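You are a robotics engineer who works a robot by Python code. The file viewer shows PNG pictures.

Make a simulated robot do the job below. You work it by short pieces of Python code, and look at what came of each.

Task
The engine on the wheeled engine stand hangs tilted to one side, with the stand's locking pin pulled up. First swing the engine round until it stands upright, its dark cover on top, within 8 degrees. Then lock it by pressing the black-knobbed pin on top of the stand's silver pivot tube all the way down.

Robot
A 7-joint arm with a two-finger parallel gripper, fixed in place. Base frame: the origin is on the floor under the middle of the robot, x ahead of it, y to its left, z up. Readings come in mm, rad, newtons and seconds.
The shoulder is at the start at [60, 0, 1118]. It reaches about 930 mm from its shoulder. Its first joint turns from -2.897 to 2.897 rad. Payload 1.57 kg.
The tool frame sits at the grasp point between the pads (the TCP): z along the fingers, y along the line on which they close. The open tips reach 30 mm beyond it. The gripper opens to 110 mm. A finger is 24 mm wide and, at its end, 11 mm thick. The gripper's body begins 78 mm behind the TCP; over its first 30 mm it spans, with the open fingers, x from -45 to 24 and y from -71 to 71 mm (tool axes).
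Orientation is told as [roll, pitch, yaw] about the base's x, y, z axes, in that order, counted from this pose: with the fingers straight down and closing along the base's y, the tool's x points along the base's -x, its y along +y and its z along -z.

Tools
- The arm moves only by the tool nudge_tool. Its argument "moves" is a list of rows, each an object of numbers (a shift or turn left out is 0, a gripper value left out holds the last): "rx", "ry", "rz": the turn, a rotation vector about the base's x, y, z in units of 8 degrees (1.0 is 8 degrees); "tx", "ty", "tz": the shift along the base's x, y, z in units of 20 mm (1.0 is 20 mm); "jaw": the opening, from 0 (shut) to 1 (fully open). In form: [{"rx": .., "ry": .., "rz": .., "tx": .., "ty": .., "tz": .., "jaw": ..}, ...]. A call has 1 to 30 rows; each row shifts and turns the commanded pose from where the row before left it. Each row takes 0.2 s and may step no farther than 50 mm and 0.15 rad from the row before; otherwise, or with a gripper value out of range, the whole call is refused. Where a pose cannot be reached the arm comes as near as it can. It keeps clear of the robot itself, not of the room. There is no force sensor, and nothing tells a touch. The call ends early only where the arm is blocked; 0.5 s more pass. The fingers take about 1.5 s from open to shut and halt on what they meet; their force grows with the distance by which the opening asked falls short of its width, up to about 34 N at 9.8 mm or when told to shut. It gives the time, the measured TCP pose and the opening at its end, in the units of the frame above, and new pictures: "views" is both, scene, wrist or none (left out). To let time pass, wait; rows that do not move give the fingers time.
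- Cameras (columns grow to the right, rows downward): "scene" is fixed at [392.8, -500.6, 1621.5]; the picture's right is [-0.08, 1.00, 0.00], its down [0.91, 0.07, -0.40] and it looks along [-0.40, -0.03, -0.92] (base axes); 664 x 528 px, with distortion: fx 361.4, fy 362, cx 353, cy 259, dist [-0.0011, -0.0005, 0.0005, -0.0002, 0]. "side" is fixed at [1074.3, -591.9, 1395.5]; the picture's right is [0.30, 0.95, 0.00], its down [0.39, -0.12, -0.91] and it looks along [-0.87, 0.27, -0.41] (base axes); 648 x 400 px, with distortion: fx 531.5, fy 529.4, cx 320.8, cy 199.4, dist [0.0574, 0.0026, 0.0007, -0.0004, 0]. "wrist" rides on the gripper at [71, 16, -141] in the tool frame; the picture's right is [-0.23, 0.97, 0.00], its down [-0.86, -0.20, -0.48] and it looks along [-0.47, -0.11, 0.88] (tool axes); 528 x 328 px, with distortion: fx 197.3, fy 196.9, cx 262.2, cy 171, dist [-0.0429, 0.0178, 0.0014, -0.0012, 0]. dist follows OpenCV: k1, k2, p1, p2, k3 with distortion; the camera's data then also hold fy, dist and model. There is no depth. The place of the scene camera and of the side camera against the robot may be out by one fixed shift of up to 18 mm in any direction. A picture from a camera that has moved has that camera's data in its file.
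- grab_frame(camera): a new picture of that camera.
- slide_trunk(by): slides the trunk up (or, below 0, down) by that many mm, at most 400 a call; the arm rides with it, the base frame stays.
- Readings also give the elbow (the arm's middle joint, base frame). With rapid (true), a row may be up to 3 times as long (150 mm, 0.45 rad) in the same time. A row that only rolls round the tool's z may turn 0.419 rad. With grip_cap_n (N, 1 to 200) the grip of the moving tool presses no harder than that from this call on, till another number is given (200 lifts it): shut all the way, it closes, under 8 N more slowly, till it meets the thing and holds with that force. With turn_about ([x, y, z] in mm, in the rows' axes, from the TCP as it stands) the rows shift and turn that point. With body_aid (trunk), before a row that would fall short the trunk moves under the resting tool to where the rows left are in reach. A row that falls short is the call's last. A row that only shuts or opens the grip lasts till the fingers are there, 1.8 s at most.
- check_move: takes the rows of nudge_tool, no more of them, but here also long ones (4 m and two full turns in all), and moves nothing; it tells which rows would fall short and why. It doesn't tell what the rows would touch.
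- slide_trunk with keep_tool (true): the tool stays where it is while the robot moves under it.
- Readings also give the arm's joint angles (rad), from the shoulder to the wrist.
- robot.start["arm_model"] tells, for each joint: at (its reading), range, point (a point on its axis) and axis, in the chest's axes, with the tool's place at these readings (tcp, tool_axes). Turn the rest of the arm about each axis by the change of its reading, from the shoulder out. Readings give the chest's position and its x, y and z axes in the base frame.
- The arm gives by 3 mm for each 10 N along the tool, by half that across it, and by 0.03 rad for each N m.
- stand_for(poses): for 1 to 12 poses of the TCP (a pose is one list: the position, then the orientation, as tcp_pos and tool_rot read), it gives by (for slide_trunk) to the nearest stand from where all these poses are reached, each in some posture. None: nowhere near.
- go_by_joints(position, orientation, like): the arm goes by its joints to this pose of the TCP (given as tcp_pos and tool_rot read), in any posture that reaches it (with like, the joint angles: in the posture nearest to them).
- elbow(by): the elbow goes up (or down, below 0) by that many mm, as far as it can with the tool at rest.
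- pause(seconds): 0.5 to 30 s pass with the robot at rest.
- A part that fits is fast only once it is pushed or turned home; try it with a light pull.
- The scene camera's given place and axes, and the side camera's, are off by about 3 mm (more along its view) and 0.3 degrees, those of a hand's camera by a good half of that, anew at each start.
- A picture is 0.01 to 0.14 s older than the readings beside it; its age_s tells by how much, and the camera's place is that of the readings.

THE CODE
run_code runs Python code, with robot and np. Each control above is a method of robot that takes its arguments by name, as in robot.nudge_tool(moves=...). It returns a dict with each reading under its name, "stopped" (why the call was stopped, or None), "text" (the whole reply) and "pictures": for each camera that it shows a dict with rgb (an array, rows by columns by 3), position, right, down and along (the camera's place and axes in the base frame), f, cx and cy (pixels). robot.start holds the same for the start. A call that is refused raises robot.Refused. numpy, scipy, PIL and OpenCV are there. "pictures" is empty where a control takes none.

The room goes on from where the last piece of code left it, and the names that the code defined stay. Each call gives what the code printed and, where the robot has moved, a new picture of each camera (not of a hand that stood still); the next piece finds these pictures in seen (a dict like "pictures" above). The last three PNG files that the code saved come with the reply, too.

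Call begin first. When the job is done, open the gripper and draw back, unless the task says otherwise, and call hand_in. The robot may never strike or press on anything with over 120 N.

Request:
begin()

```text
The code runs in /workdir/runs/start0.
t: 0.0
tcp_pos: [34.2, -406.5, 1221.9]
tool_rot: [0.0, 0.001, 0.0]
opening: 109.9
joint angles: [1.618, -0.037, 0.073, 1.538, 0.087, 1.567, -1.705]
elbow: [59.7, -38.6, 1430.5]
trunk travel left (down, up): [-525.0, 65.0]
chest position: [0.9, 0.0, 1118.2]
chest axes: [[1.0, -0.0004, 0.0], [0.0004, 1.0, 0.0], [0.0, 0.0, 1.0]]
at 0 s; pictures: scene, wrist, side
```

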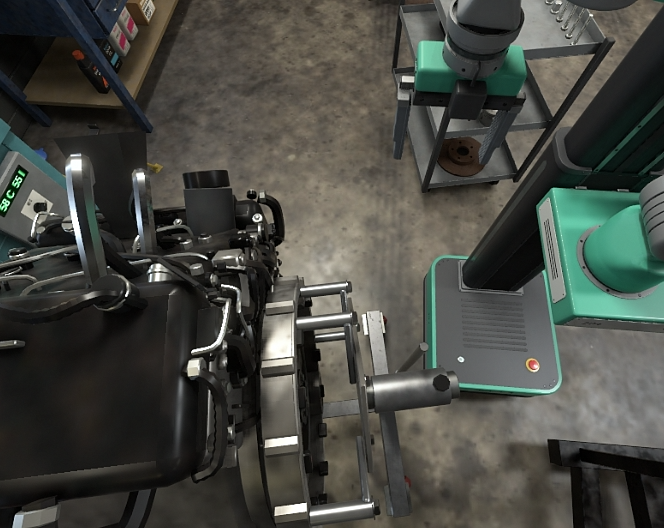

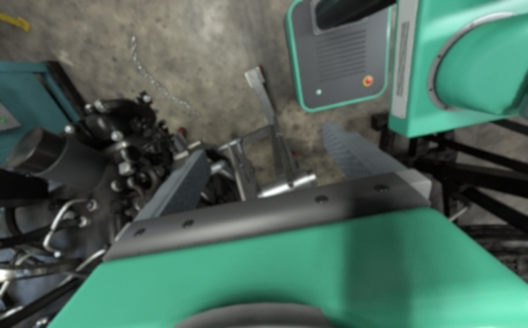

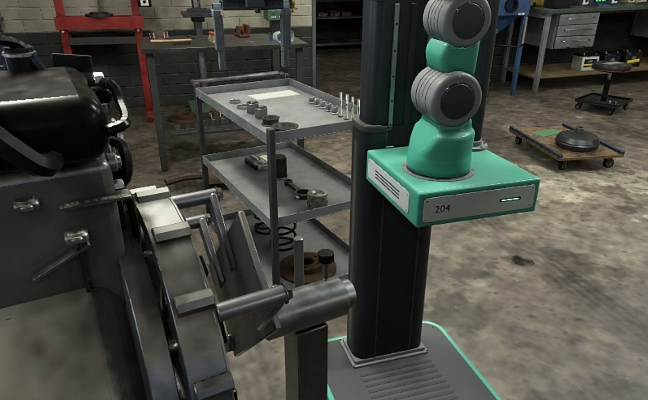

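```python
from PIL import Image
import cv2, json
print({k:v for k,v in robot.start.items() if k not in ('pictures',)})
P=robot.start['pictures']
for k,v in P.items():
    print(k,{a:b for a,b in v.items() if a!='rgb'})
def save(img,name,crop=None,s=2):
    im=Image.fromarray(img)
    if crop: im=im.crop(crop)
    im=im.resize((int(im.width*s),int(im.height*s)),Image.LANCZOS)
    im.save(name)
save(P['scene']['rgb'],'a.png',s=2)
save(P['side']['rgb'],'b.png',s=2)
save(P['wrist']['rgb'],'c.png',s=2.5)
```

```text
{'stopped': None, 'text': 't: 0.0\ntcp_pos: [34.2, -406.5, 1221.9]\ntool_rot: [0.0, 0.001, 0.0]\nopening: 109.9\njoint angles: [1.618, -0.037, 0.073, 1.538, 0.087, 1.567, -1.705]\nelbow: [59.7, -38.6, 1430.5]\ntrunk travel left (down, up): [-525.0, 65.0]\nchest position: [0.9, 0.0, 1118.2]\nchest axes: [[1.0, -0.0004, 0.0], [0.0004, 1.0, 0.0], [0.0, 0.0, 1.0]]', 't': 0.0, 'tcp_pos': [34.2, -406.5, 1221.9], 'tool_rot': [0.0, 0.001, 0.0], 'opening': 109.9, 'joint angles': [1.618, -0.037, 0.073, 1.538, 0.087, 1.567, -1.705], 'elbow': [59.7, -38.6, 1430.5], 'trunk travel left (down, up)': [-525.0, 65.0], 'chest position': [0.9, 0.0, 1118.2], 'chest axes': [[1.0, -0.0004, 0.0], [0.0004, 1.0, 0.0], [0.0, 0.0, 1.0]], 'arm_model': {'at': [1.61827, -0.0363, 0.07278, 1.53798, 0.08674, 1.56696, -1.70466], 'range': [[-2.86234, 2.86234], [-1.46608, 2.05949], [-0.45379, 1.65806], [0.03491, 2.56563], [-1.46608, 1.46608], [-2.00713, 2.00713], [-3.00197, 3.00197]], 'point': [[60.0, 0.0, -164.0], [60.0, 0.0, 0.1], [60.3, 5.7, 156.4], [58.3, -37.0, 311.3], [44.4, -329.8, 347.3], [34.0, -406.3, 347.0], [34.0, -406.3, 277.0]], 'axis': [[0.0, 0.0, -1.0], [0.9989, -0.0475, 0.0], [0.9989, -0.0475, 0.0], [0.9989, -0.0475, 0.0], [0.0001, 0.0038, -1.0], [0.991, -0.1338, -0.0004], [-0.0004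, 0.0, -1.0]], 'slides': [False, False, False, False, False, False, False], 'tcp': [33.9, -406.3, 104.0], 'tool_axes': [[-1.0, 0.0003, 0.0004], [0.0003, 1.0, 0.0], [-0.0004, 0.0, -1.0]]}}
scene {'position': array([ 392.8, -500.6, 1621.5]), 'right': array([-0.0775,  0.997 ,  0.    ]), 'down': array([ 0.9138,  0.071 , -0.4   ]), 'along': array([-0.3988, -0.031 , -0.9165]), 'f': 361.4, 'cx': 353.0, 'cy': 259.0, 'fy': 362.0, 'dist': array([-0.0011, -0.0005,  0.0005, -0.0002,  0.    ]), 'model': 'radial', 'age_s': 0.12}
wrist {'position': array([ -37.7, -389.2, 1362.7]), 'right': array([ 0.2269,  0.9739, -0.001 ]), 'down': array([ 0.8546, -0.1986,  0.4797]), 'along': array([ 0.467 , -0.1096, -0.8774]), 'f': 197.3, 'cx': 262.2, 'cy': 171.0, 'fy': 196.9, 'dist': array([-0.0429,  0.0178,  0.0014, -0.0012,  0.    ]), 'model': 'radial', 'age_s': 0.04}
side {'position': array([1074.3, -591.9, 1395.5]), 'right': array([0.2979, 0.9546, 0.    ]), 'down': array([ 0.3938, -0.1229, -0.9109]), 'along': array([-0.8696,  0.2714, -0.4126]), 'f': 531.5, 'cx': 320.8, 'cy': 199.4, 'fy': 529.4, 'dist': array([ 0.0574,  0.0026,  0.0007, -0.0004,  0.    ]), 'model': 'radial', 'age_s': 0.109}
at 0 s; pictures: a.png, b.png, c.png
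```

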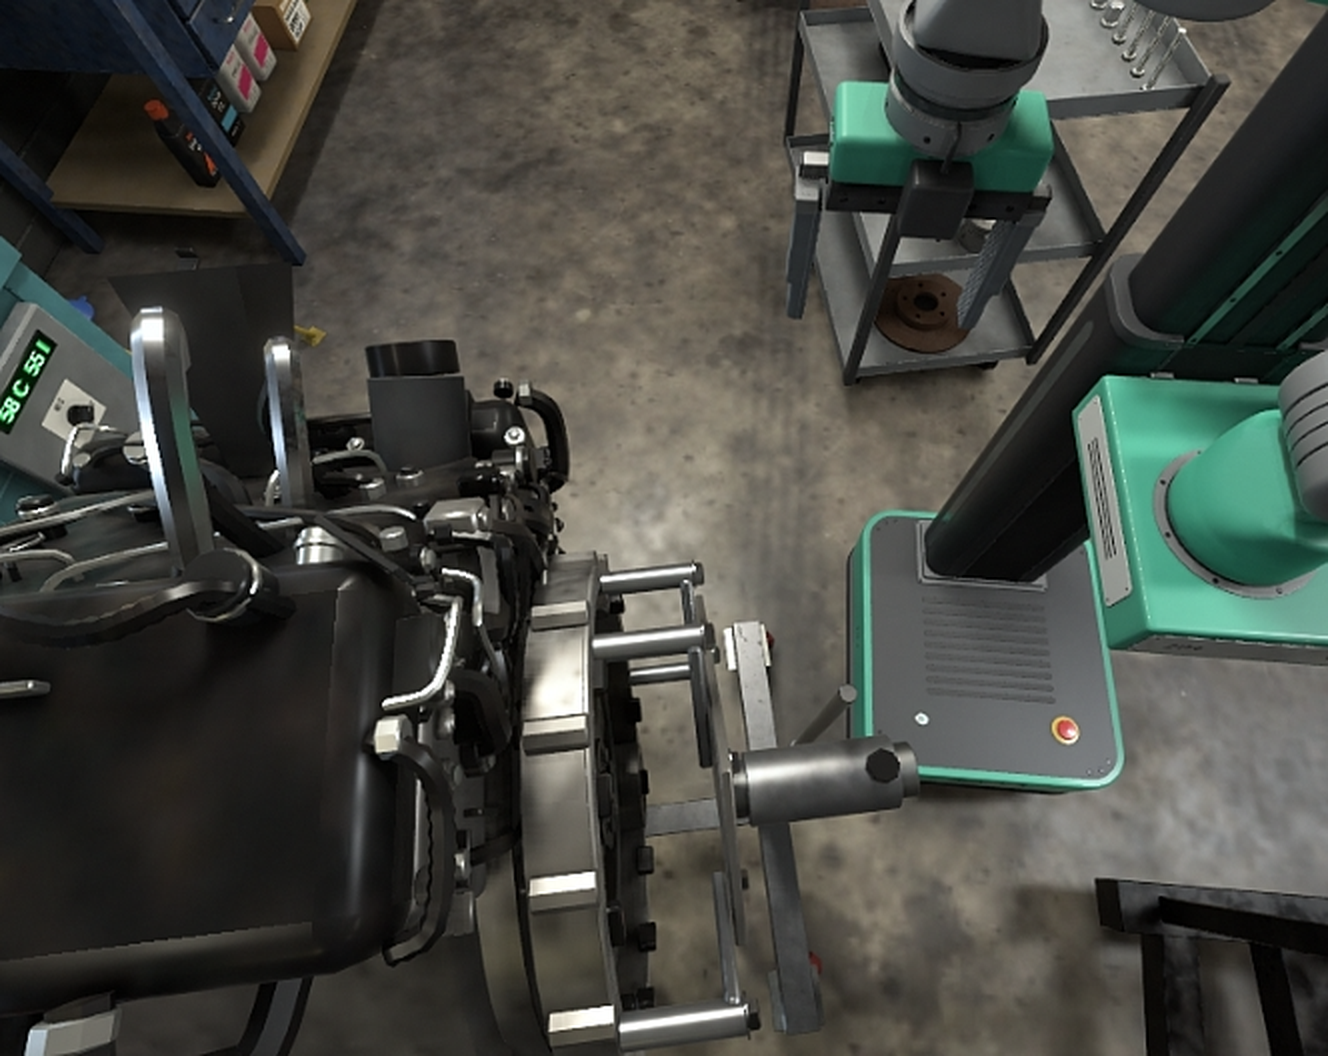

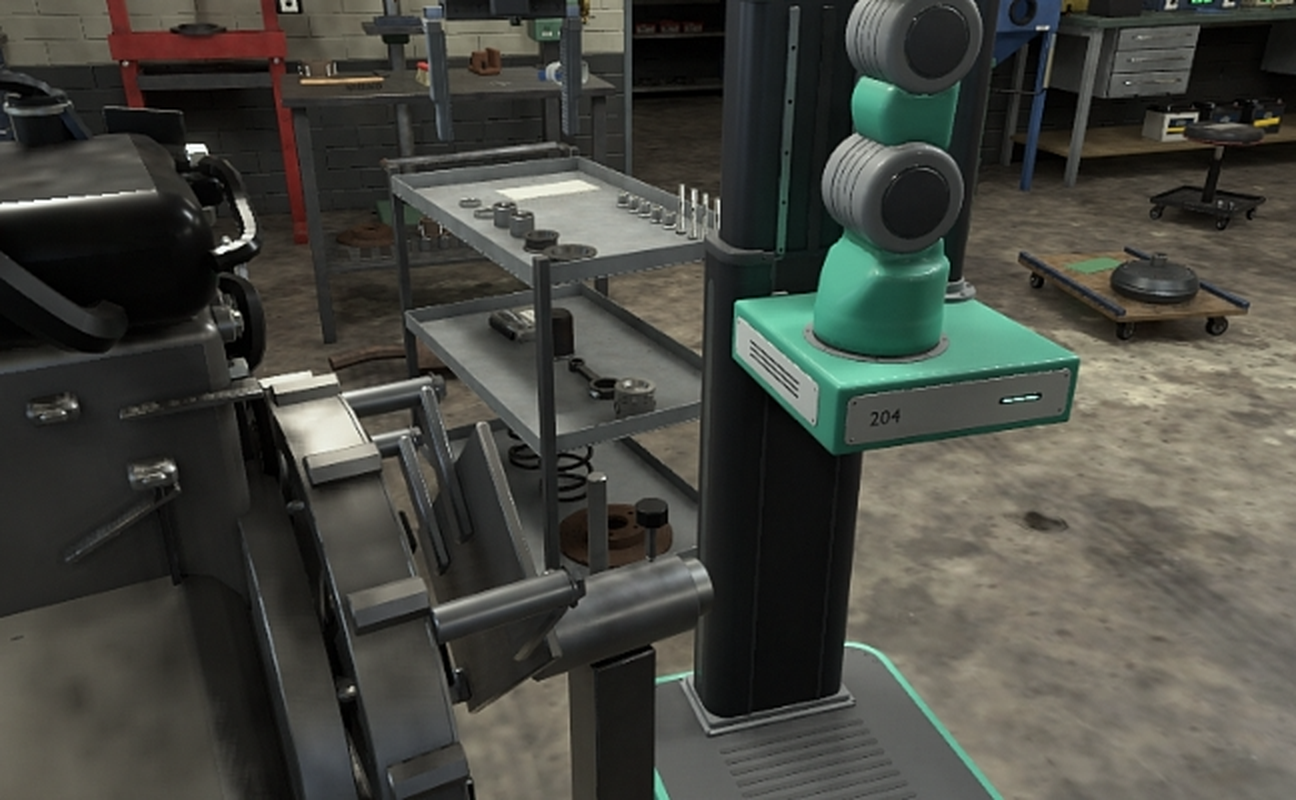

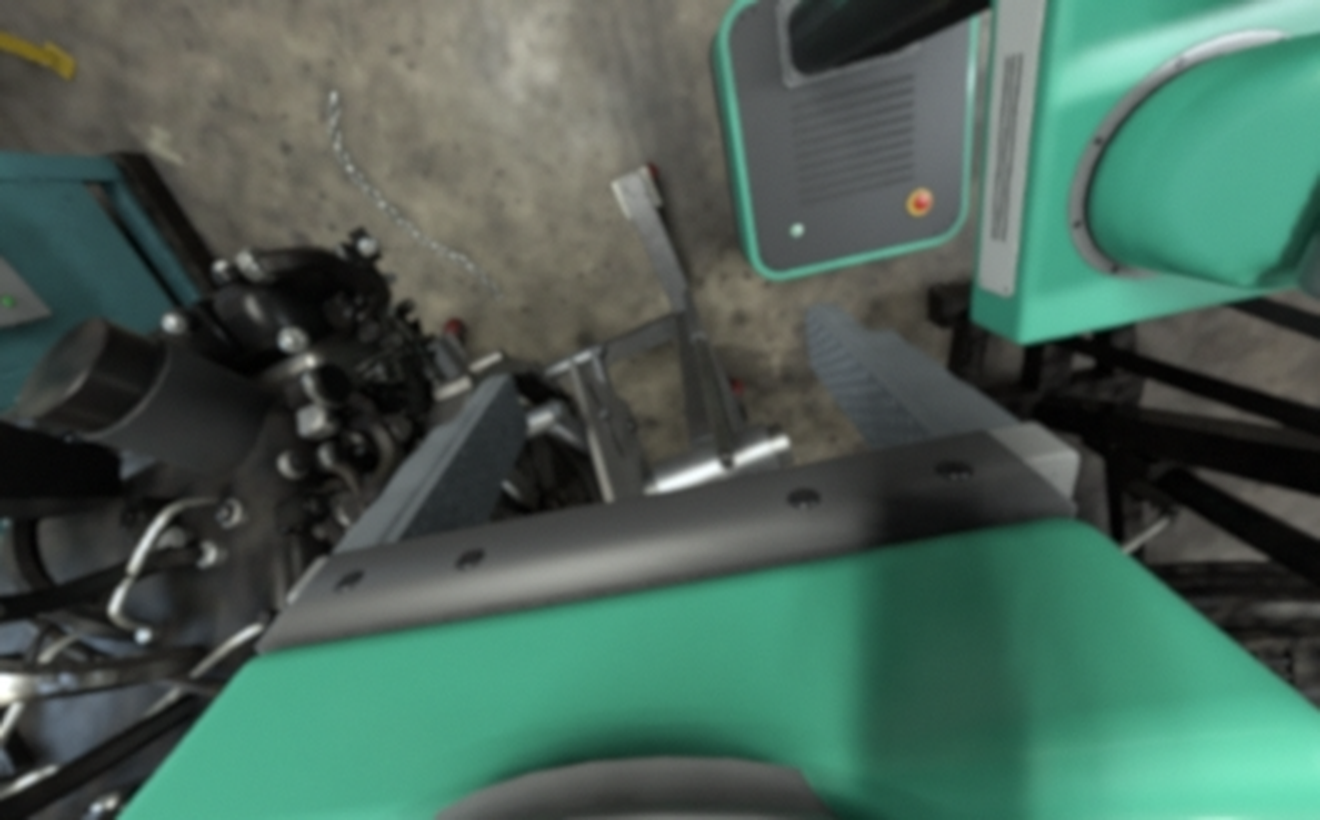

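```python
def Kof(c): return np.array([[c['f'],0,c['cx']],[0,c.get('fy',c['f']),c['cy']],[0,0,1.]])
def Rof(c): return np.array([c['right'],c['down'],c['along']],float)
def ray(c,u,v):
    p=cv2.undistortPoints(np.array([[[u,v]]],float),Kof(c),np.array(c['dist'],float))[0,0]
    d=Rof(c).T@np.array([p[0],p[1],1.]); return np.array(c['position'],float),d/np.linalg.norm(d)
def proj(c,X):
    X=np.atleast_2d(np.array(X,float)); Y=(X-np.array(c['position']))@Rof(c).T
    p,_=cv2.projectPoints(Y,np.zeros(3),np.zeros(3),Kof(c),np.array(c['dist'],float)); return p[:,0,:]
def tri(*obs):
    A=np.zeros((3,3));b=np.zeros(3);rs=[]
    for c,u,v in obs:
        o,d=ray(c,u,v);M=np.eye(3)-np.outer(d,d);A+=M;b+=M@o;rs.append((o,M))
    X=np.linalg.solve(A,b); return X,[round(float(np.linalg.norm(M@(X-o))),1) for o,M in rs]
def onz(c,u,v,z):
    o,d=ray(c,u,v); return o+d*(z-o[2])/d[2]
from PIL import ImageDraw
def zoom(img,name,crop,s=5,grid=20,gamma=1.0):
    a=(255*(img/255.)**gamma).astype(np.uint8)
    im=Image.fromarray(a).crop(crop); im=im.resize((int(im.width*s),int(im.height*s)),Image.BICUBIC)
    d=ImageDraw.Draw(im)
    if grid:
        for x in range((crop[0]//grid+1)*grid,crop[2],grid):
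            X=(x-crop[0]+.5)*s; d.line([(X,0),(X,8)],fill=(255,255,0)); d.text((X+2,8),str(x),fill=(255,255,0))
            for y in range((crop[1]//grid+1)*grid,crop[3],grid):
                Y=(y-crop[1]+.5)*s; d.ellipse([X-1,Y-1,X+1,Y+1],fill=(255,255,0))
        for y in range((crop[1]//grid+1)*grid,crop[3],grid):
            Y=(y-crop[1]+.5)*s; d.line([(0,Y),(8,Y)],fill=(255,255,0)); d.text((10,Y-5),str(y),fill=(255,255,0))
    im.save(name)
zoom(P['scene']['rgb'],'a.png',(240,260,480,528),s=5,gamma=.7)
zoom(P['side']['rgb'],'b.png',(110,160,380,400),s=5,gamma=.7)
sc,sd=P['scene'],P['side']
print('knob',tri((sc,441,383),(sd,326,253)))
print('rod top',tri((sc,423.5,346.5),(sd,298.5,238.5)))
```

```text
knob (array([ 324.72681709, -348.03291024,  937.96952547]), [0.6, 0.6])
rod top (array([ 262.60368341, -379.62383298,  938.94311993]), [0.7, 0.7])
at 0 s; pictures: a.png, b.png
```

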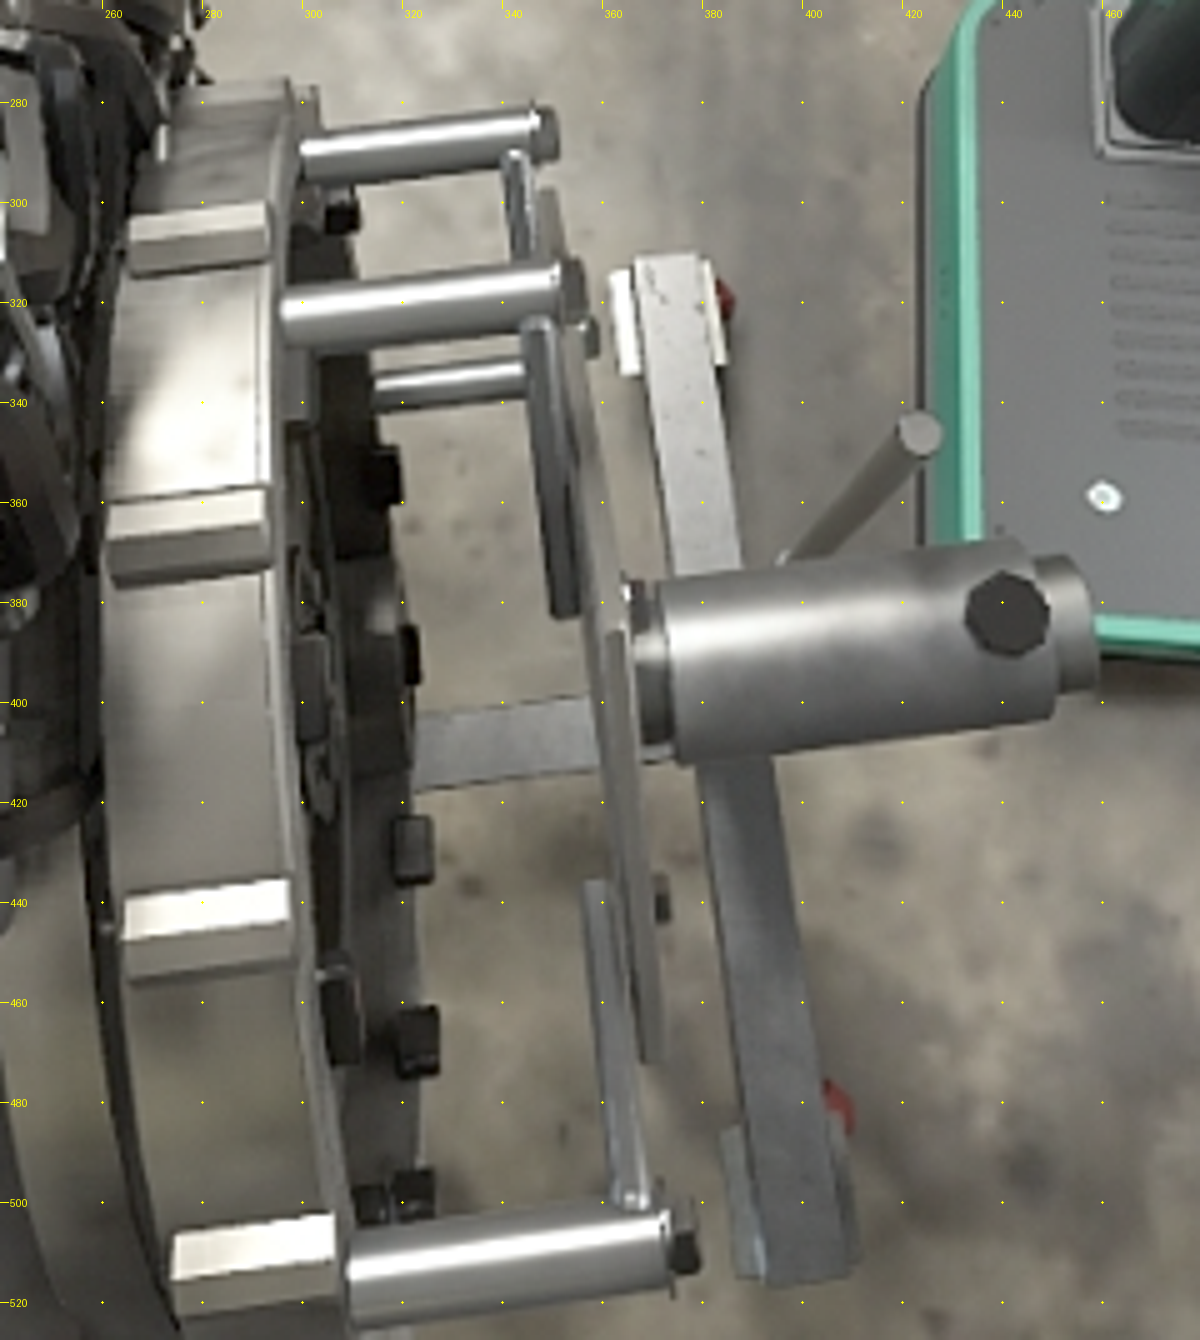

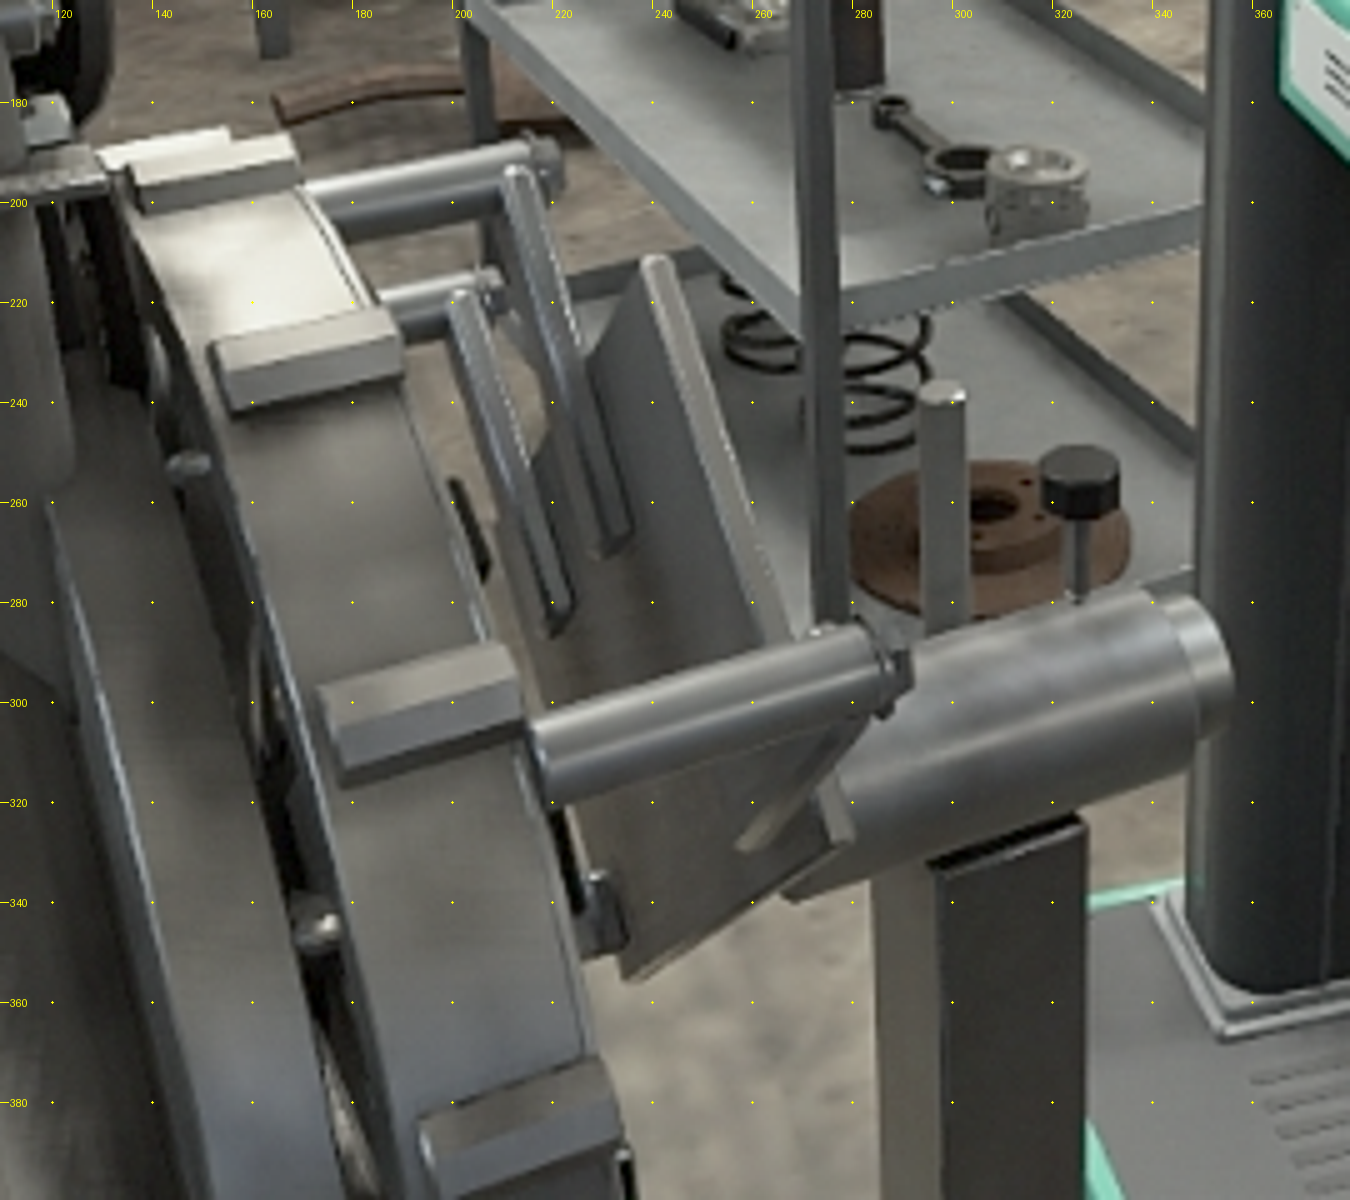

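```python
np.set_printoptions(precision=1,suppress=True)
pts={'studA_end':((355,317),(220,192.5)),
'studB_end':((349.5,286),(209,217)),
'studC_end':((377,510),(290.5,293.5)),
'studA_base':((296,323),(172,202)),
'studC_base':((309,516),(217,312)),
'plate_top':((362.5,386),(240,211.5)),
'plate_c':((370,471),(278.5,327)),
'lug1':((292,358),(166,187)),
'lug2':((297,436),(187,221)),
'lug3':((306,503),(210,289)),
}
for k,(a,b) in pts.items():
    print(k,tri((sc,*a),(sd,*b)))
zoom(P['scene']['rgb'],'a.png',(0,130,300,528),s=3.5,gamma=.55)
zoom(P['side']['rgb'],'b.png',(0,20,240,400),s=3.5,gamma=.55)
```

```text
studA_end (array([ 242.1, -509.2, 1037.3]), [0.2, 0.2])
studB_end (array([ 160.6, -525.3,  955.3]), [0.2, 0.2])
studC_end (array([ 512.1, -457. , 1000.3]), [0.4, 0.4])
studA_base (array([ 261.5, -595.7, 1040.9]), [8.1, 8.1])
studC_base (array([ 526.4, -553.1, 1002.6]), [0.1, 0.1])
plate_top (array([ 349. , -491.3, 1048.4]), [1.6, 1.6])
plate_c (array([ 473.4, -466.2,  920.6]), [0.6, 0.6])
lug1 (array([ 322.5, -593.7, 1090.7]), [0.0, 0.0])
lug2 (array([ 422. , -573.4, 1079.7]), [0.6, 0.6])
lug3 (array([ 507.1, -557.4, 1024.3]), [0.0, 0.0])
at 0 s; pictures: a.png, b.png
```

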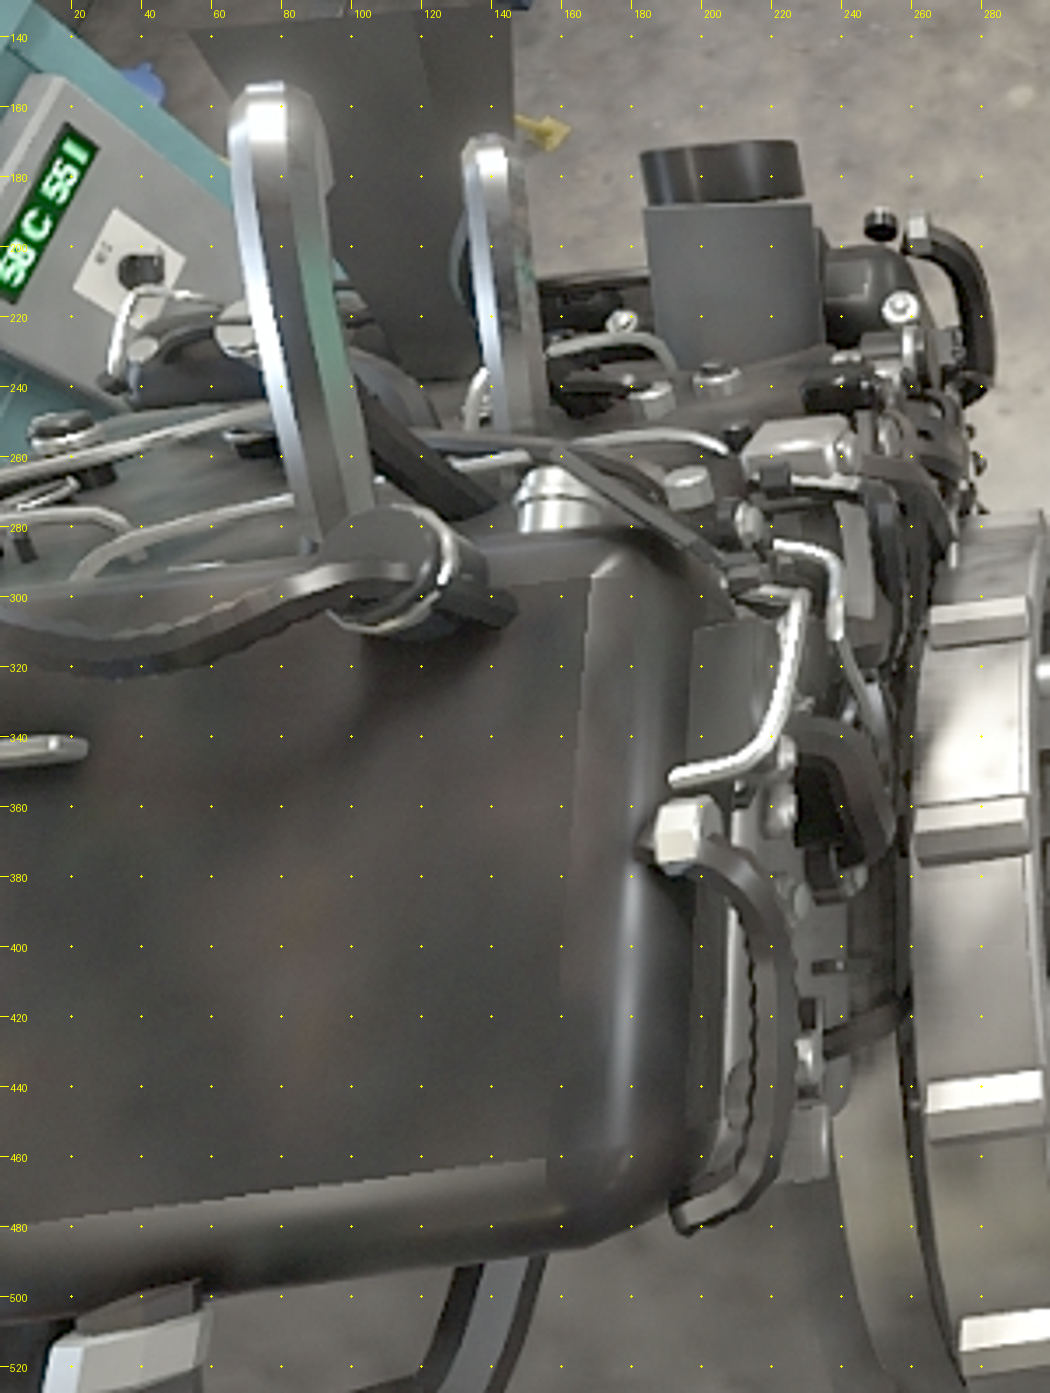

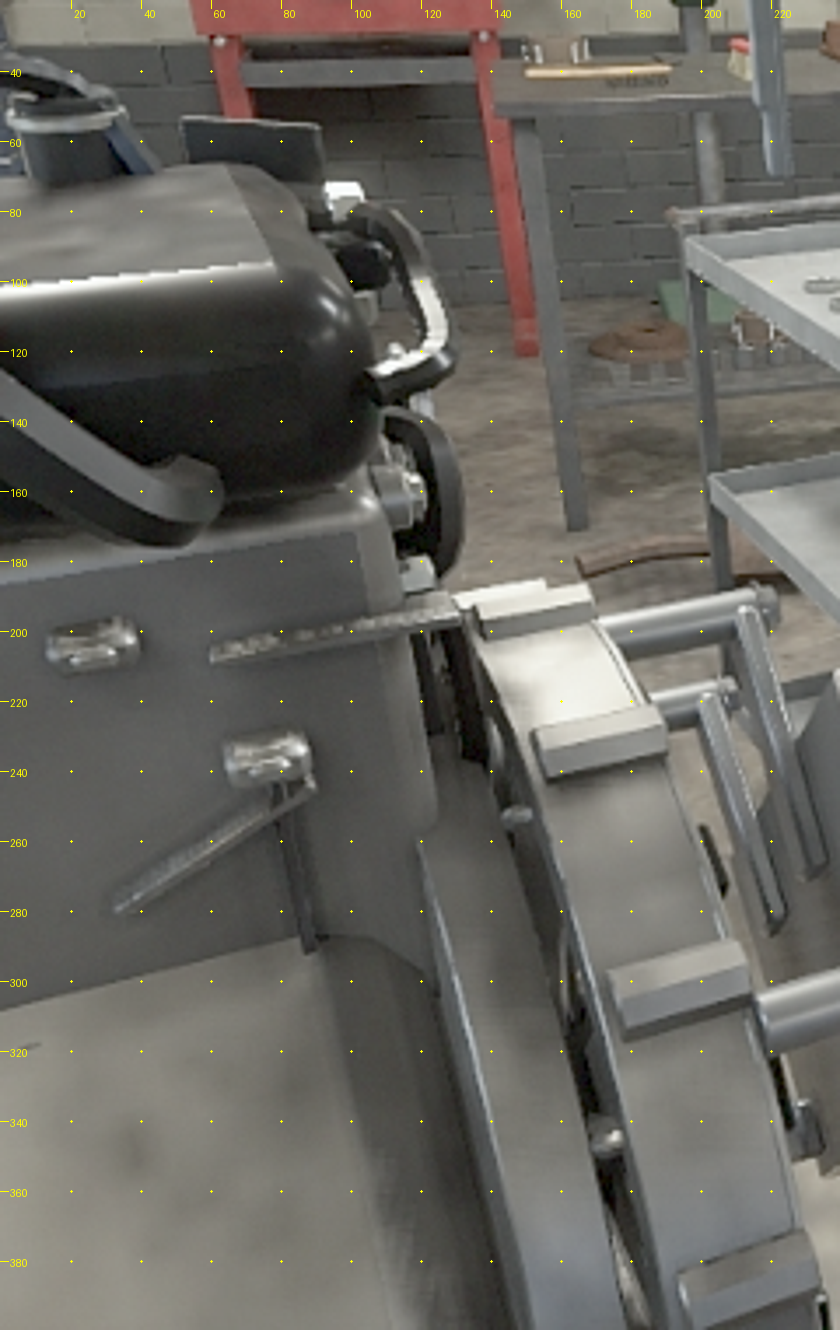

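```python
pts={'cover_far':((168.5,294),(65.5,67)),
'cover_near':((155.5,461),(78,95)),
'hex':((193,367),(97,75)),
'hose_end':((193,478),(106,130)),
'eye':((76,155),(-5,-5)),
'studA_base':((296,323),(165,203)),
'cap':((113,292),(18,47)),
}
for k,(a,b) in pts.items():
    print(k,tri((sc,*a),(sd,*b)))
```

```text
cover_far (array([ 291.3, -698.9, 1263.1]), [1.6, 1.6])
cover_near (array([ 441.6, -671.2, 1257.9]), [0.5, 0.5])
hex (array([ 361. , -656. , 1263.4]), [0.5, 0.5])
hose_end (array([ 457.8, -648.4, 1221.2]), [0.5, 0.5])
eye (array([ 185.2, -780.1, 1344.3]), [2.0, 2.0])
studA_base (array([ 260.3, -601.4, 1038.8]), [2.9, 2.9])
cap (array([ 300.5, -742.5, 1289.1]), [1.9, 1.9])
at 0 s; pictures: none, as the robot has not moved
```

```python
from scipy.spatial.transform import Rotation as Rot
R0=np.diag([-1.,1,-1])
def rpy2R(r): return Rot.from_euler('xyz',r).as_matrix()@R0
def R2rpy(R): return Rot.from_matrix(R@R0.T).as_euler('xyz')
def mkR(z,x):
    z=np.array(z,float);z/=np.linalg.norm(z);x=np.array(x,float);x-=z*(x@z);x/=np.linalg.norm(x)
    return np.array([x,np.cross(z,x),z]).T
S={'p':np.array(robot.start['tcp_pos'],float),'R':rpy2R(robot.start['tool_rot']),'last':robot.start}
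def rows_to(p,R=None,step=30,rstep=0.12,p0=None,R0_=None,jaw=None):
    p0=S['p'] if p0 is None else p0; Ra=S['R'] if R0_ is None else R0_
    R=Ra if R is None else R
    d=np.array(p,float)-p0; w=Rot.from_matrix(R@Ra.T).as_rotvec()
    n=int(max(1,np.ceil(np.linalg.norm(d)/step),np.ceil(np.linalg.norm(w)/rstep)))
    t=d/n/20; r=np.degrees(w)/n/8
    row=dict(tx=t[0],ty=t[1],tz=t[2],rx=r[0],ry=r[1],rz=r[2])
    if jaw is not None: row['jaw']=jaw
    return [{k:float(v) for k,v in row.items()} for _ in range(n)]
def upd(r,show=True):
    S['last']=r; S['p']=np.array(r['tcp_pos'],float); S['R']=rpy2R(r['tool_rot'])
    if show: print('t',r['t'],'tcp',r['tcp_pos'],'rot',r['tool_rot'],'open',r['opening'],'q',r['joint angles'],'elbow',r['elbow'],'stopped',r['stopped'])
    return r
AM=robot.start['arm_model']
def fk(q,chest):
    T=np.eye(4);pts=[]
    for i in range(7):
        p=np.array(AM['point'][i]);a=np.array(AM['axis'][i]);a=a/np.linalg.norm(a)
        pts.append((T@np.r_[p,1])[:3]+chest)
        Ri=Rot.from_rotvec(a*(q[i]-AM['at'][i])).as_matrix();Ti=np.eye(4);Ti[:3,:3]=Ri;Ti[:3,3]=p-Ri@p;T=T@Ti
    pts.append((T@np.r_[AM['tcp'],1])[:3]+chest)
    return np.array(pts),T[:3,:3]@np.array(AM['tool_axes']).T
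a=np.radians(20)
Rv=mkR([0,-np.cos(a),-np.sin(a)],[0,0,1])
print(R2rpy(Rv))
for p in [(330,-300,1350),(330,-350,1400),(400,-250,1350),(300,-400,1450)]:
    rows=rows_to(p,Rv,step=45,rstep=.14)
    print(p,len(rows),robot.check_move(moves=rows)['text'])
```

```text
[0.  1.2 1.6]
(330, -300, 1350) 14 would fall short: row 8, 9, 10, 11, 12, 13, 14 (row 8: joint 5 at its end (1 is at the shoulder); short by 8.0 mm and 0.035 rad; no clear posture reaches the last pose from here; it does with the tool turned by [0.0, -0.087, 0.244] rad about the base axes; with body_aid the robot looks for a place from which the rows are in reach)
(330, -350, 1400) 14 would fall short: row 8, 10, 13, 14 (row 8: joint 3, 5 at its end (1 is at the shoulder); short by 14.0 mm and 0.07 rad; another posture of the arm reaches the last pose; with body_aid the robot looks for a place from which the rows are in reach)
(400, -250, 1350) 14 would fall short: row 6, 7, 8, 9, 10, 11, 12, 13, 14 (row 6: joint 5 at its end (1 is at the shoulder); short by 17.0 mm and 0.07 rad; no clear posture reaches the last pose from here; it does with the tool turned by [0.0, -0.087, 0.244] rad about the base axes; with body_aid the robot looks for a place from which the rows are in reach)
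(300, -400, 1450) 14 would fall short: row 8, 9, 10, 11, 12, 13, 14 (row 8: joint 5, 6 at its end (1 is at the shoulder); short by 22.0 mm and 0.122 rad; another posture of the arm reaches the last pose; with body_aid the robot looks for a place from which the rows are in reach)
at 0 s; pictures: scene, wrist, side
```

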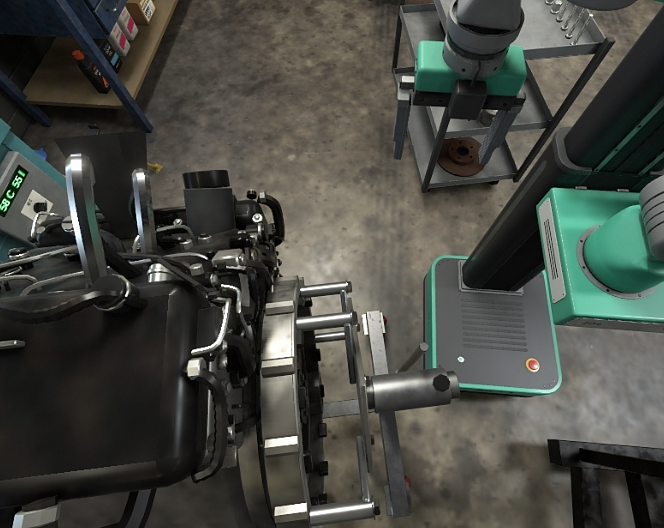

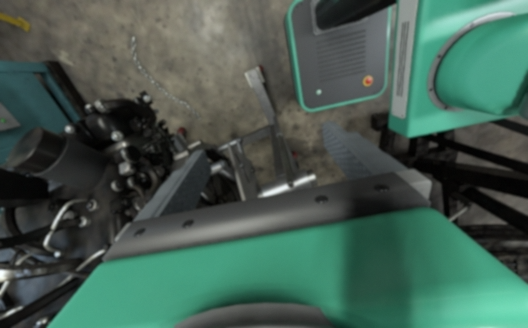

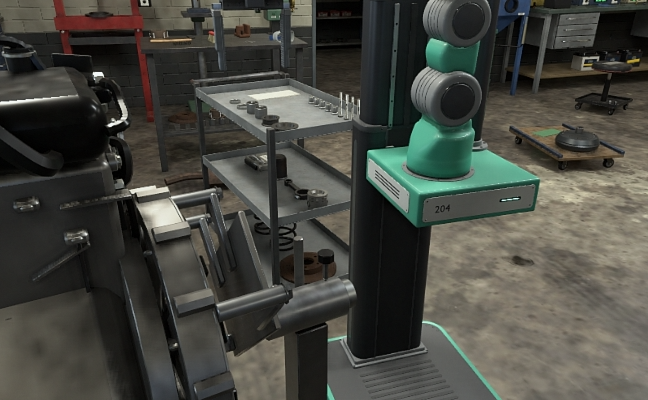

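```python
from scipy.optimize import least_squares
rng=np.array(AM['range'])
def ik(p,R,q0,chest,w=0.02):
    def f(q):
        pts,Rt=fk(q,chest)
        return np.r_[(pts[-1]-p)/100,Rot.from_matrix(Rt@R.T).as_rotvec()*2,w*(q-q0)]
    s=least_squares(f,np.clip(q0,rng[:,0]+.021,rng[:,1]-.021),bounds=(rng[:,0]+.02,rng[:,1]-.02))
    e=f(s.x);return s.x,np.linalg.norm(e[:3])*100,np.linalg.norm(e[3:6])/2
np.set_printoptions(precision=2,suppress=True)
ch=np.array(robot.start['chest position']);q0=np.array(robot.start['joint angles'])
print(fk(q0,ch)[0])
for p,z in [((300,-380,1330),(0,-.7,-.7)),((300,-380,1330),(0.2,-.7,-.7)),((200,-380,1330),(0.2,-.8,-.5)),((330,-300,1300),(0.,-.7,-.7)),((330,-300,1300),(0.1,-.8,-.6))]:
    Rv=mkR(z,[0,0,1])
    print(p,z,ik(np.array(p),Rv,q0,ch))
    print(robot.check_move(moves=rows_to(p,Rv,step=45,rstep=.14))['text'])
```

```text
[[  60.9     0.    954.2 ]
 [  60.9     0.   1118.3 ]
 [  61.2     5.81 1274.6 ]
 [  59.22  -36.82 1429.52]
 [  45.4  -329.6  1465.65]
 [  35.   -406.1  1465.39]
 [  35.   -406.13 1395.39]
 [  34.9  -406.21 1222.39]]
(300, -380, 1330) (0, -0.7, -0.7) (array([ 0.55, -0.15, -0.23,  1.92,  0.92,  0.76, -2.98]), np.float64(13.312384094498167), np.float64(0.14918376232038197))
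would fall short: row 11, 12, 13 (row 11: joint 4, 5 at its end (1 is at the shoulder); short by 22.0 mm and 0.14 rad; another posture of the arm reaches the last pose; with body_aid the robot looks for a place from which the rows are in reach)
(300, -380, 1330) (0.2, -0.7, -0.7) (array([ 0.86, -0.28, -0.23,  1.99,  0.3 ,  0.85, -2.98]), np.float64(4.942873953985492), np.float64(0.14406894281714264))
would fall short: row 12, 13, 14, 15 (row 12: joint 7 at its end (1 is at the shoulder); short by 10.0 mm and 0.07 rad; another posture of the arm reaches the last pose; with body_aid the robot looks for a place from which the rows are in reach)
(200, -380, 1330) (0.2, -0.8, -0.5) (array([ 1.33, -1.45,  1.34,  1.33, -0.17,  0.91, -2.98]), np.float64(7.05489858720596), np.float64(0.10432073816912013))
would fall short: row 12, 13, 14, 15 (row 12: the arm would meet the robot's body; short by 13.0 mm and 0.14 rad; the last pose is in reach with the trunk moved by -150.0 mm; with body_aid the robot looks for a place from which the rows are in reach)
(330, -300, 1300) (0.0, -0.7, -0.7) (array([ 0.18, -0.12, -0.23,  1.97,  1.29,  0.74, -2.98]), np.float64(9.351441176292866), np.float64(0.08197283016755727))
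would fall short: row 12, 13 (row 12: joint 7 at its end (1 is at the shoulder); short by 25.0 mm and 0.14 rad; the last pose is in reach with the trunk moved by 50.0 mm; with body_aid the robot looks for a place from which the rows are in reach)
(330, -300, 1300) (0.1, -0.8, -0.6) (array([ 0.12, -0.22, -0.23,  2.11,  1.24,  0.59, -2.98]), np.float64(5.391723021737391), np.float64(0.04789606688187482))
would fall short: row 14 (row 14: joint 7 at its end (1 is at the shoulder); short by 20.0 mm and 0.122 rad; another posture of the arm reaches the last pose; with body_aid the robot looks for a place from which the rows are in reach)
at 0 s; pictures: scene, wrist, side
```

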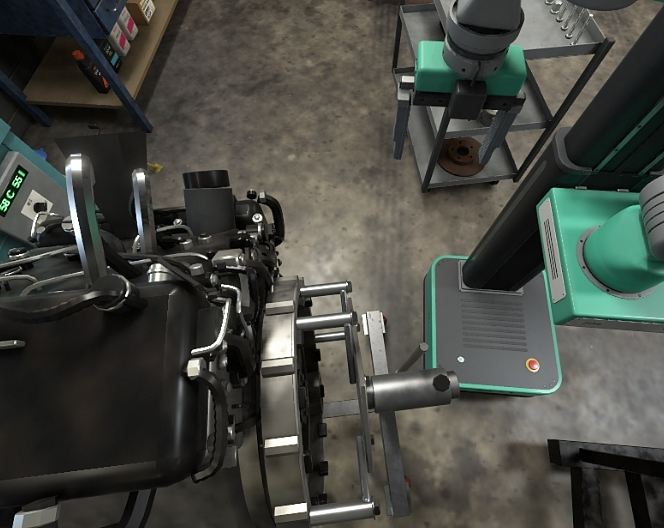

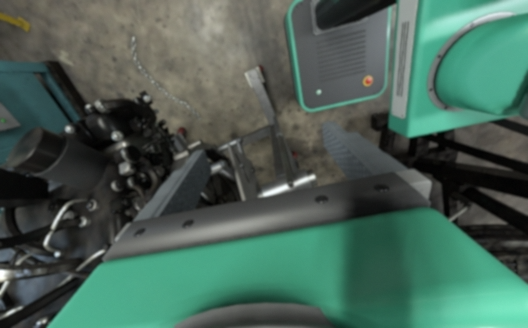

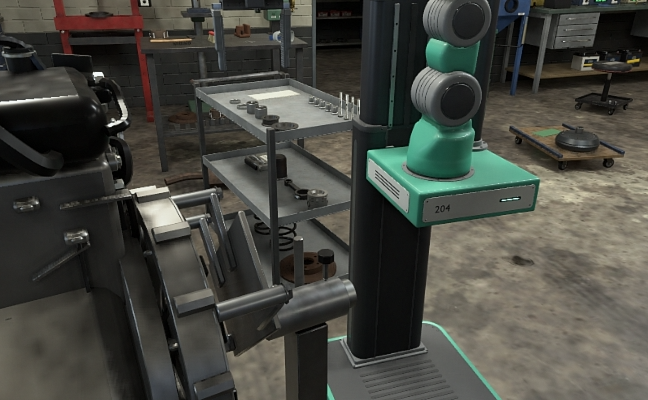

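```python
for p,z in [((300,-380,1330),(0,-.7,-.7)),((300,-380,1330),(0.2,-.7,-.7)),((200,-380,1330),(0.2,-.8,-.5)),((330,-300,1300),(0.,-.7,-.7)),((330,-300,1300),(0.1,-.8,-.6)),((330,-330,1300),(0.15,-.8,-.6))]:
    Rv=mkR(z,[0,0,-1])
    print(p,z,ik(np.array(p),Rv,q0,ch))
    print(robot.check_move(moves=rows_to(p,Rv,step=45,rstep=.14))['text'])
```

```text
(300, -380, 1330) (0, -0.7, -0.7) (array([ 0.49, -0.19,  0.1 ,  1.56,  1.18,  0.83, -0.14]), np.float64(0.0352483527657132), np.float64(0.000321746534318838))
every row is in reach
(300, -380, 1330) (0.2, -0.7, -0.7) (array([ 0.66, -0.39,  0.12,  1.73,  0.7 ,  0.85, -0.1 ]), np.float64(0.033089093127128676), np.float64(0.0002988115086248511))
every row is in reach
(200, -380, 1330) (0.2, -0.8, -0.5) (array([ 0.96, -0.72,  0.11,  2.09,  0.38,  0.63, -0.04]), np.float64(0.03537788563256767), np.float64(0.0003261412479488565))
would fall short: row 7, 8, 9, 10, 11, 12 (row 7: joint 3, 5 at its end (1 is at the shoulder); short by 14.0 mm and 0.122 rad; the last pose is in reach with the trunk moved by -150.0 mm; with body_aid the robot looks for a place from which the rows are in reach)
(330, -300, 1300) (0.0, -0.7, -0.7) (array([ 0.19, -0.25,  0.15,  1.65,  1.4 ,  0.79, -0.03]), np.float64(0.04338808240634155), np.float64(0.00036506318634276684))
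would fall short: row 6, 7, 8, 9, 10, 11, 12, 13 (row 6: the arm would meet the robot's body; short by 8.0 mm and 0.035 rad; another posture of the arm reaches the last pose; with body_aid the robot looks for a place from which the rows are in reach)
(330, -300, 1300) (0.1, -0.8, -0.6) (array([ 0.13, -0.41,  0.2 ,  1.83,  1.28,  0.63,  0.05]), np.float64(0.05062524440035593), np.float64(0.00041348182107507023))
would fall short: row 5, 6, 7, 8, 9, 10, 11, 12 (row 5: the arm would meet the robot's body; short by 28.0 mm and 0.14 rad; another posture of the arm reaches the last pose; with body_aid the robot looks for a place from which the rows are in reach)
(330, -330, 1300) (0.15, -0.8, -0.6) (array([ 0.28, -0.44,  0.2 ,  1.85,  1.08,  0.62,  0.04]), np.float64(0.04729893095254062), np.float64(0.00040693628751073565))
would fall short: row 5, 6, 7, 8, 9, 10, 11, 12 (row 5: the arm would meet the robot's body; short by 7.0 mm and 0.035 rad; another posture of the arm reaches the last pose; with body_aid the robot looks for a place from which the rows are in reach)
at 0 s; pictures: scene, wrist, side
```

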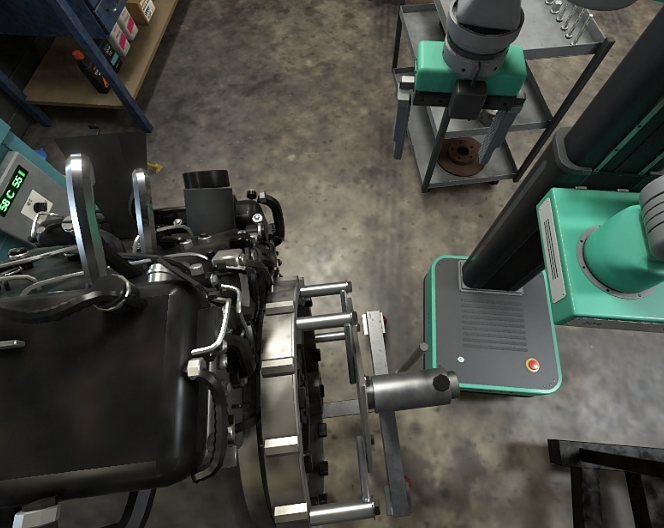

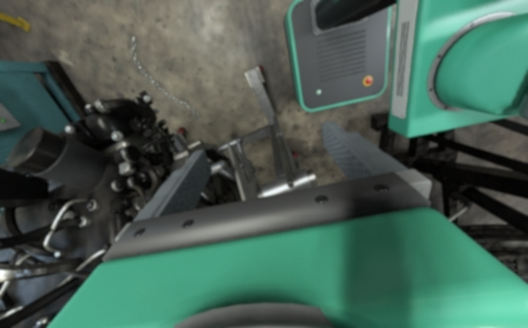

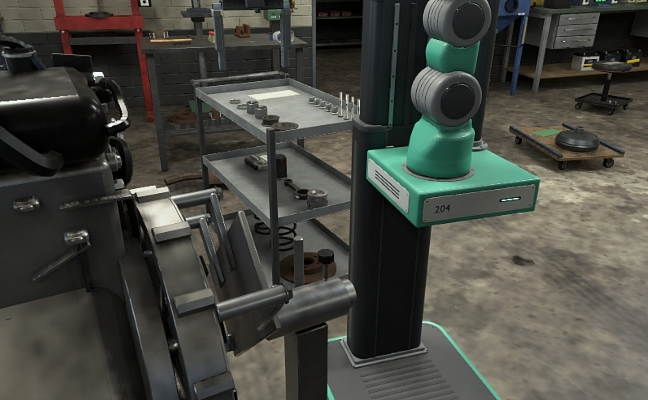

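```python
def move(p,R=None,step=30,rstep=.12,jaw=None,views=None,**kw):
    rows=rows_to(p,R,step,rstep,jaw=jaw)
    while rows:
        a=dict(moves=rows[:30],**kw)
        if views and len(rows)<=30: a['views']=views
        r=upd(robot.nudge_tool(**a)); rows=rows[30:]
        if r['stopped']: break
    return r
r=move((300,-380,1330),mkR((0.15,-.7,-.7),[0,0,-1]),views='wrist')
W1=r['pictures']['wrist']
save(W1['rgb'][::-1,::-1].copy(),'a.png',s=2.5)
```

```text
t 3.5 tcp [299.3, -379.9, 1328.9] rot [0.004, -0.797, -1.361] open 109.9 q [0.539, -0.637, 1.403, 0.26, 1.463, 1.018, -0.799] elbow [95.8, -23.2, 1311.2] stopped None
at 4 s; pictures: scene, wrist, side, a.png
```

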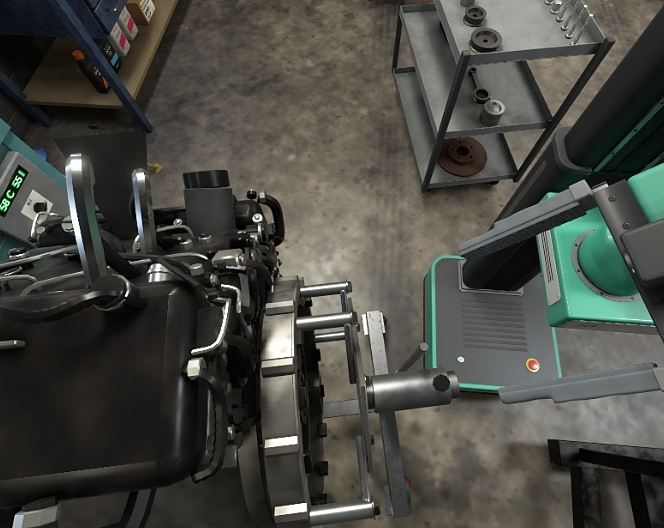

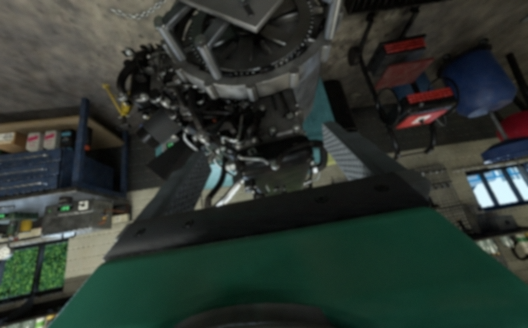

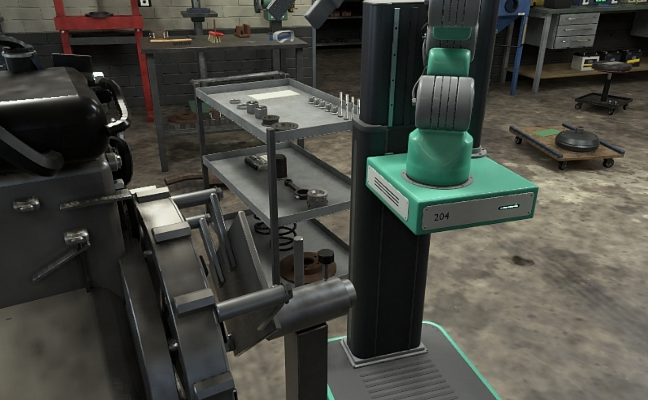

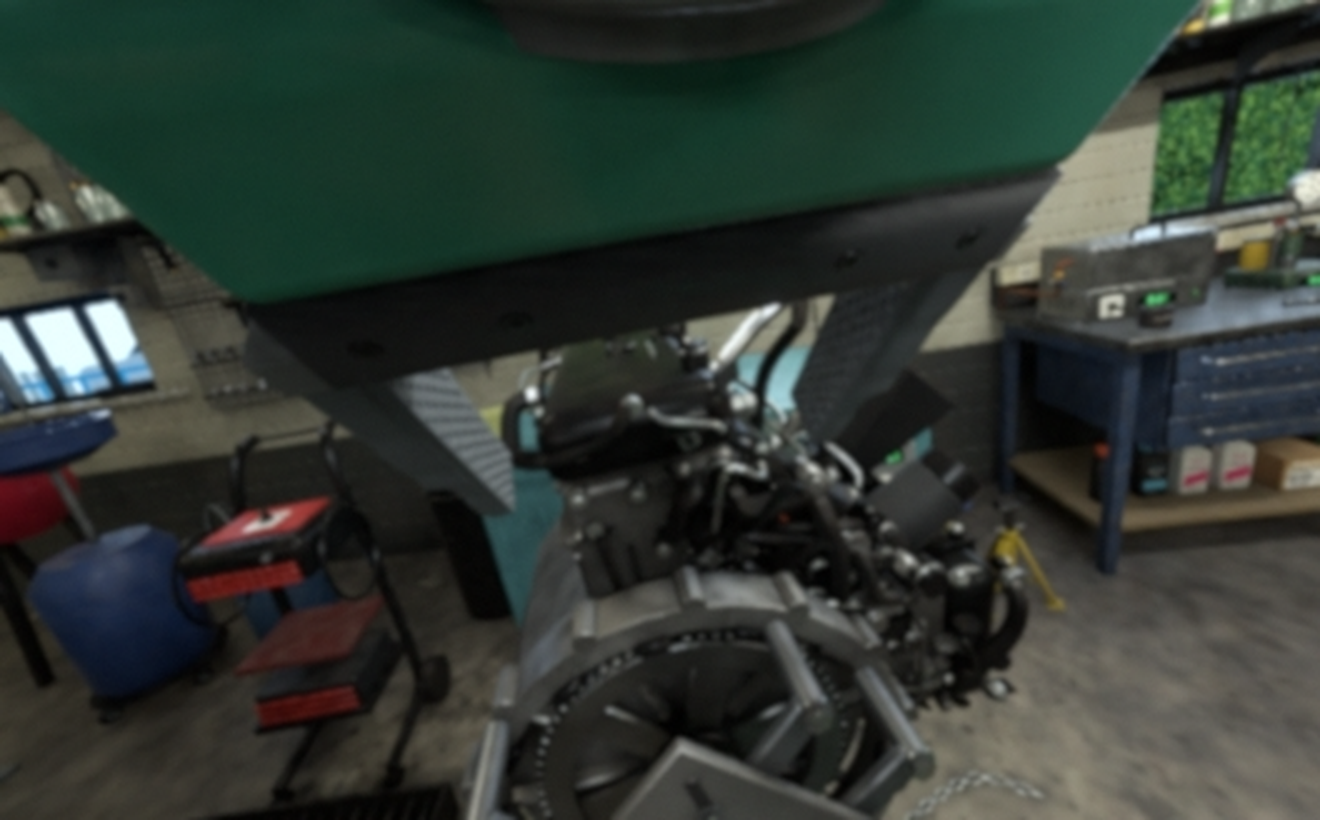

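```python
ax=np.array([0.19,-0.982,0.]);ax/=np.linalg.norm(ax)
def rectify(c,along,up=(0,0,1),f=700,W=1200,H=1100,cy=None,gamma=.65):
    along=np.array(along,float);along/=np.linalg.norm(along)
    right=np.cross(along,up);right/=np.linalg.norm(right);down=np.cross(along,right)
    cy=H/2 if cy is None else cy
    u,v=np.meshgrid(np.arange(W),np.arange(H))
    D=((u-W/2)/f)[...,None]*right+((v-cy)/f)[...,None]*down+along
    Y=D@Rof(c).T; x=Y[...,0]/Y[...,2];y=Y[...,1]/Y[...,2]
    k1,k2,p1,p2,k3=c['dist'];r2=x*x+y*y;g=1+k1*r2+k2*r2*r2
    xd=x*g+2*p1*x*y+p2*(r2+2*x*x);yd=y*g+p1*(r2+2*y*y)+2*p2*x*y
    mx=(c['f']*xd+c['cx']).astype(np.float32);my=(c['fy']*yd+c['cy']).astype(np.float32)
    mx[Y[...,2]<=0.1]=-10
    im=cv2.remap(c['rgb'],mx,my,cv2.INTER_CUBIC)
    im=(255*(im/255.)**gamma).astype(np.uint8)
    return dict(rgb=im,position=np.array(c['position']),right=right,down=down,along=along,f=f,fy=f,cx=W/2,cy=cy,dist=np.zeros(5))
V1=rectify(W1,ax,cy=150,H=1100)
Image.fromarray(V1['rgb']).save('a.png');print(W1['position'])
```

```text
[ 281.6 -230.2 1376.9]
at 4 s; pictures: a.png
```

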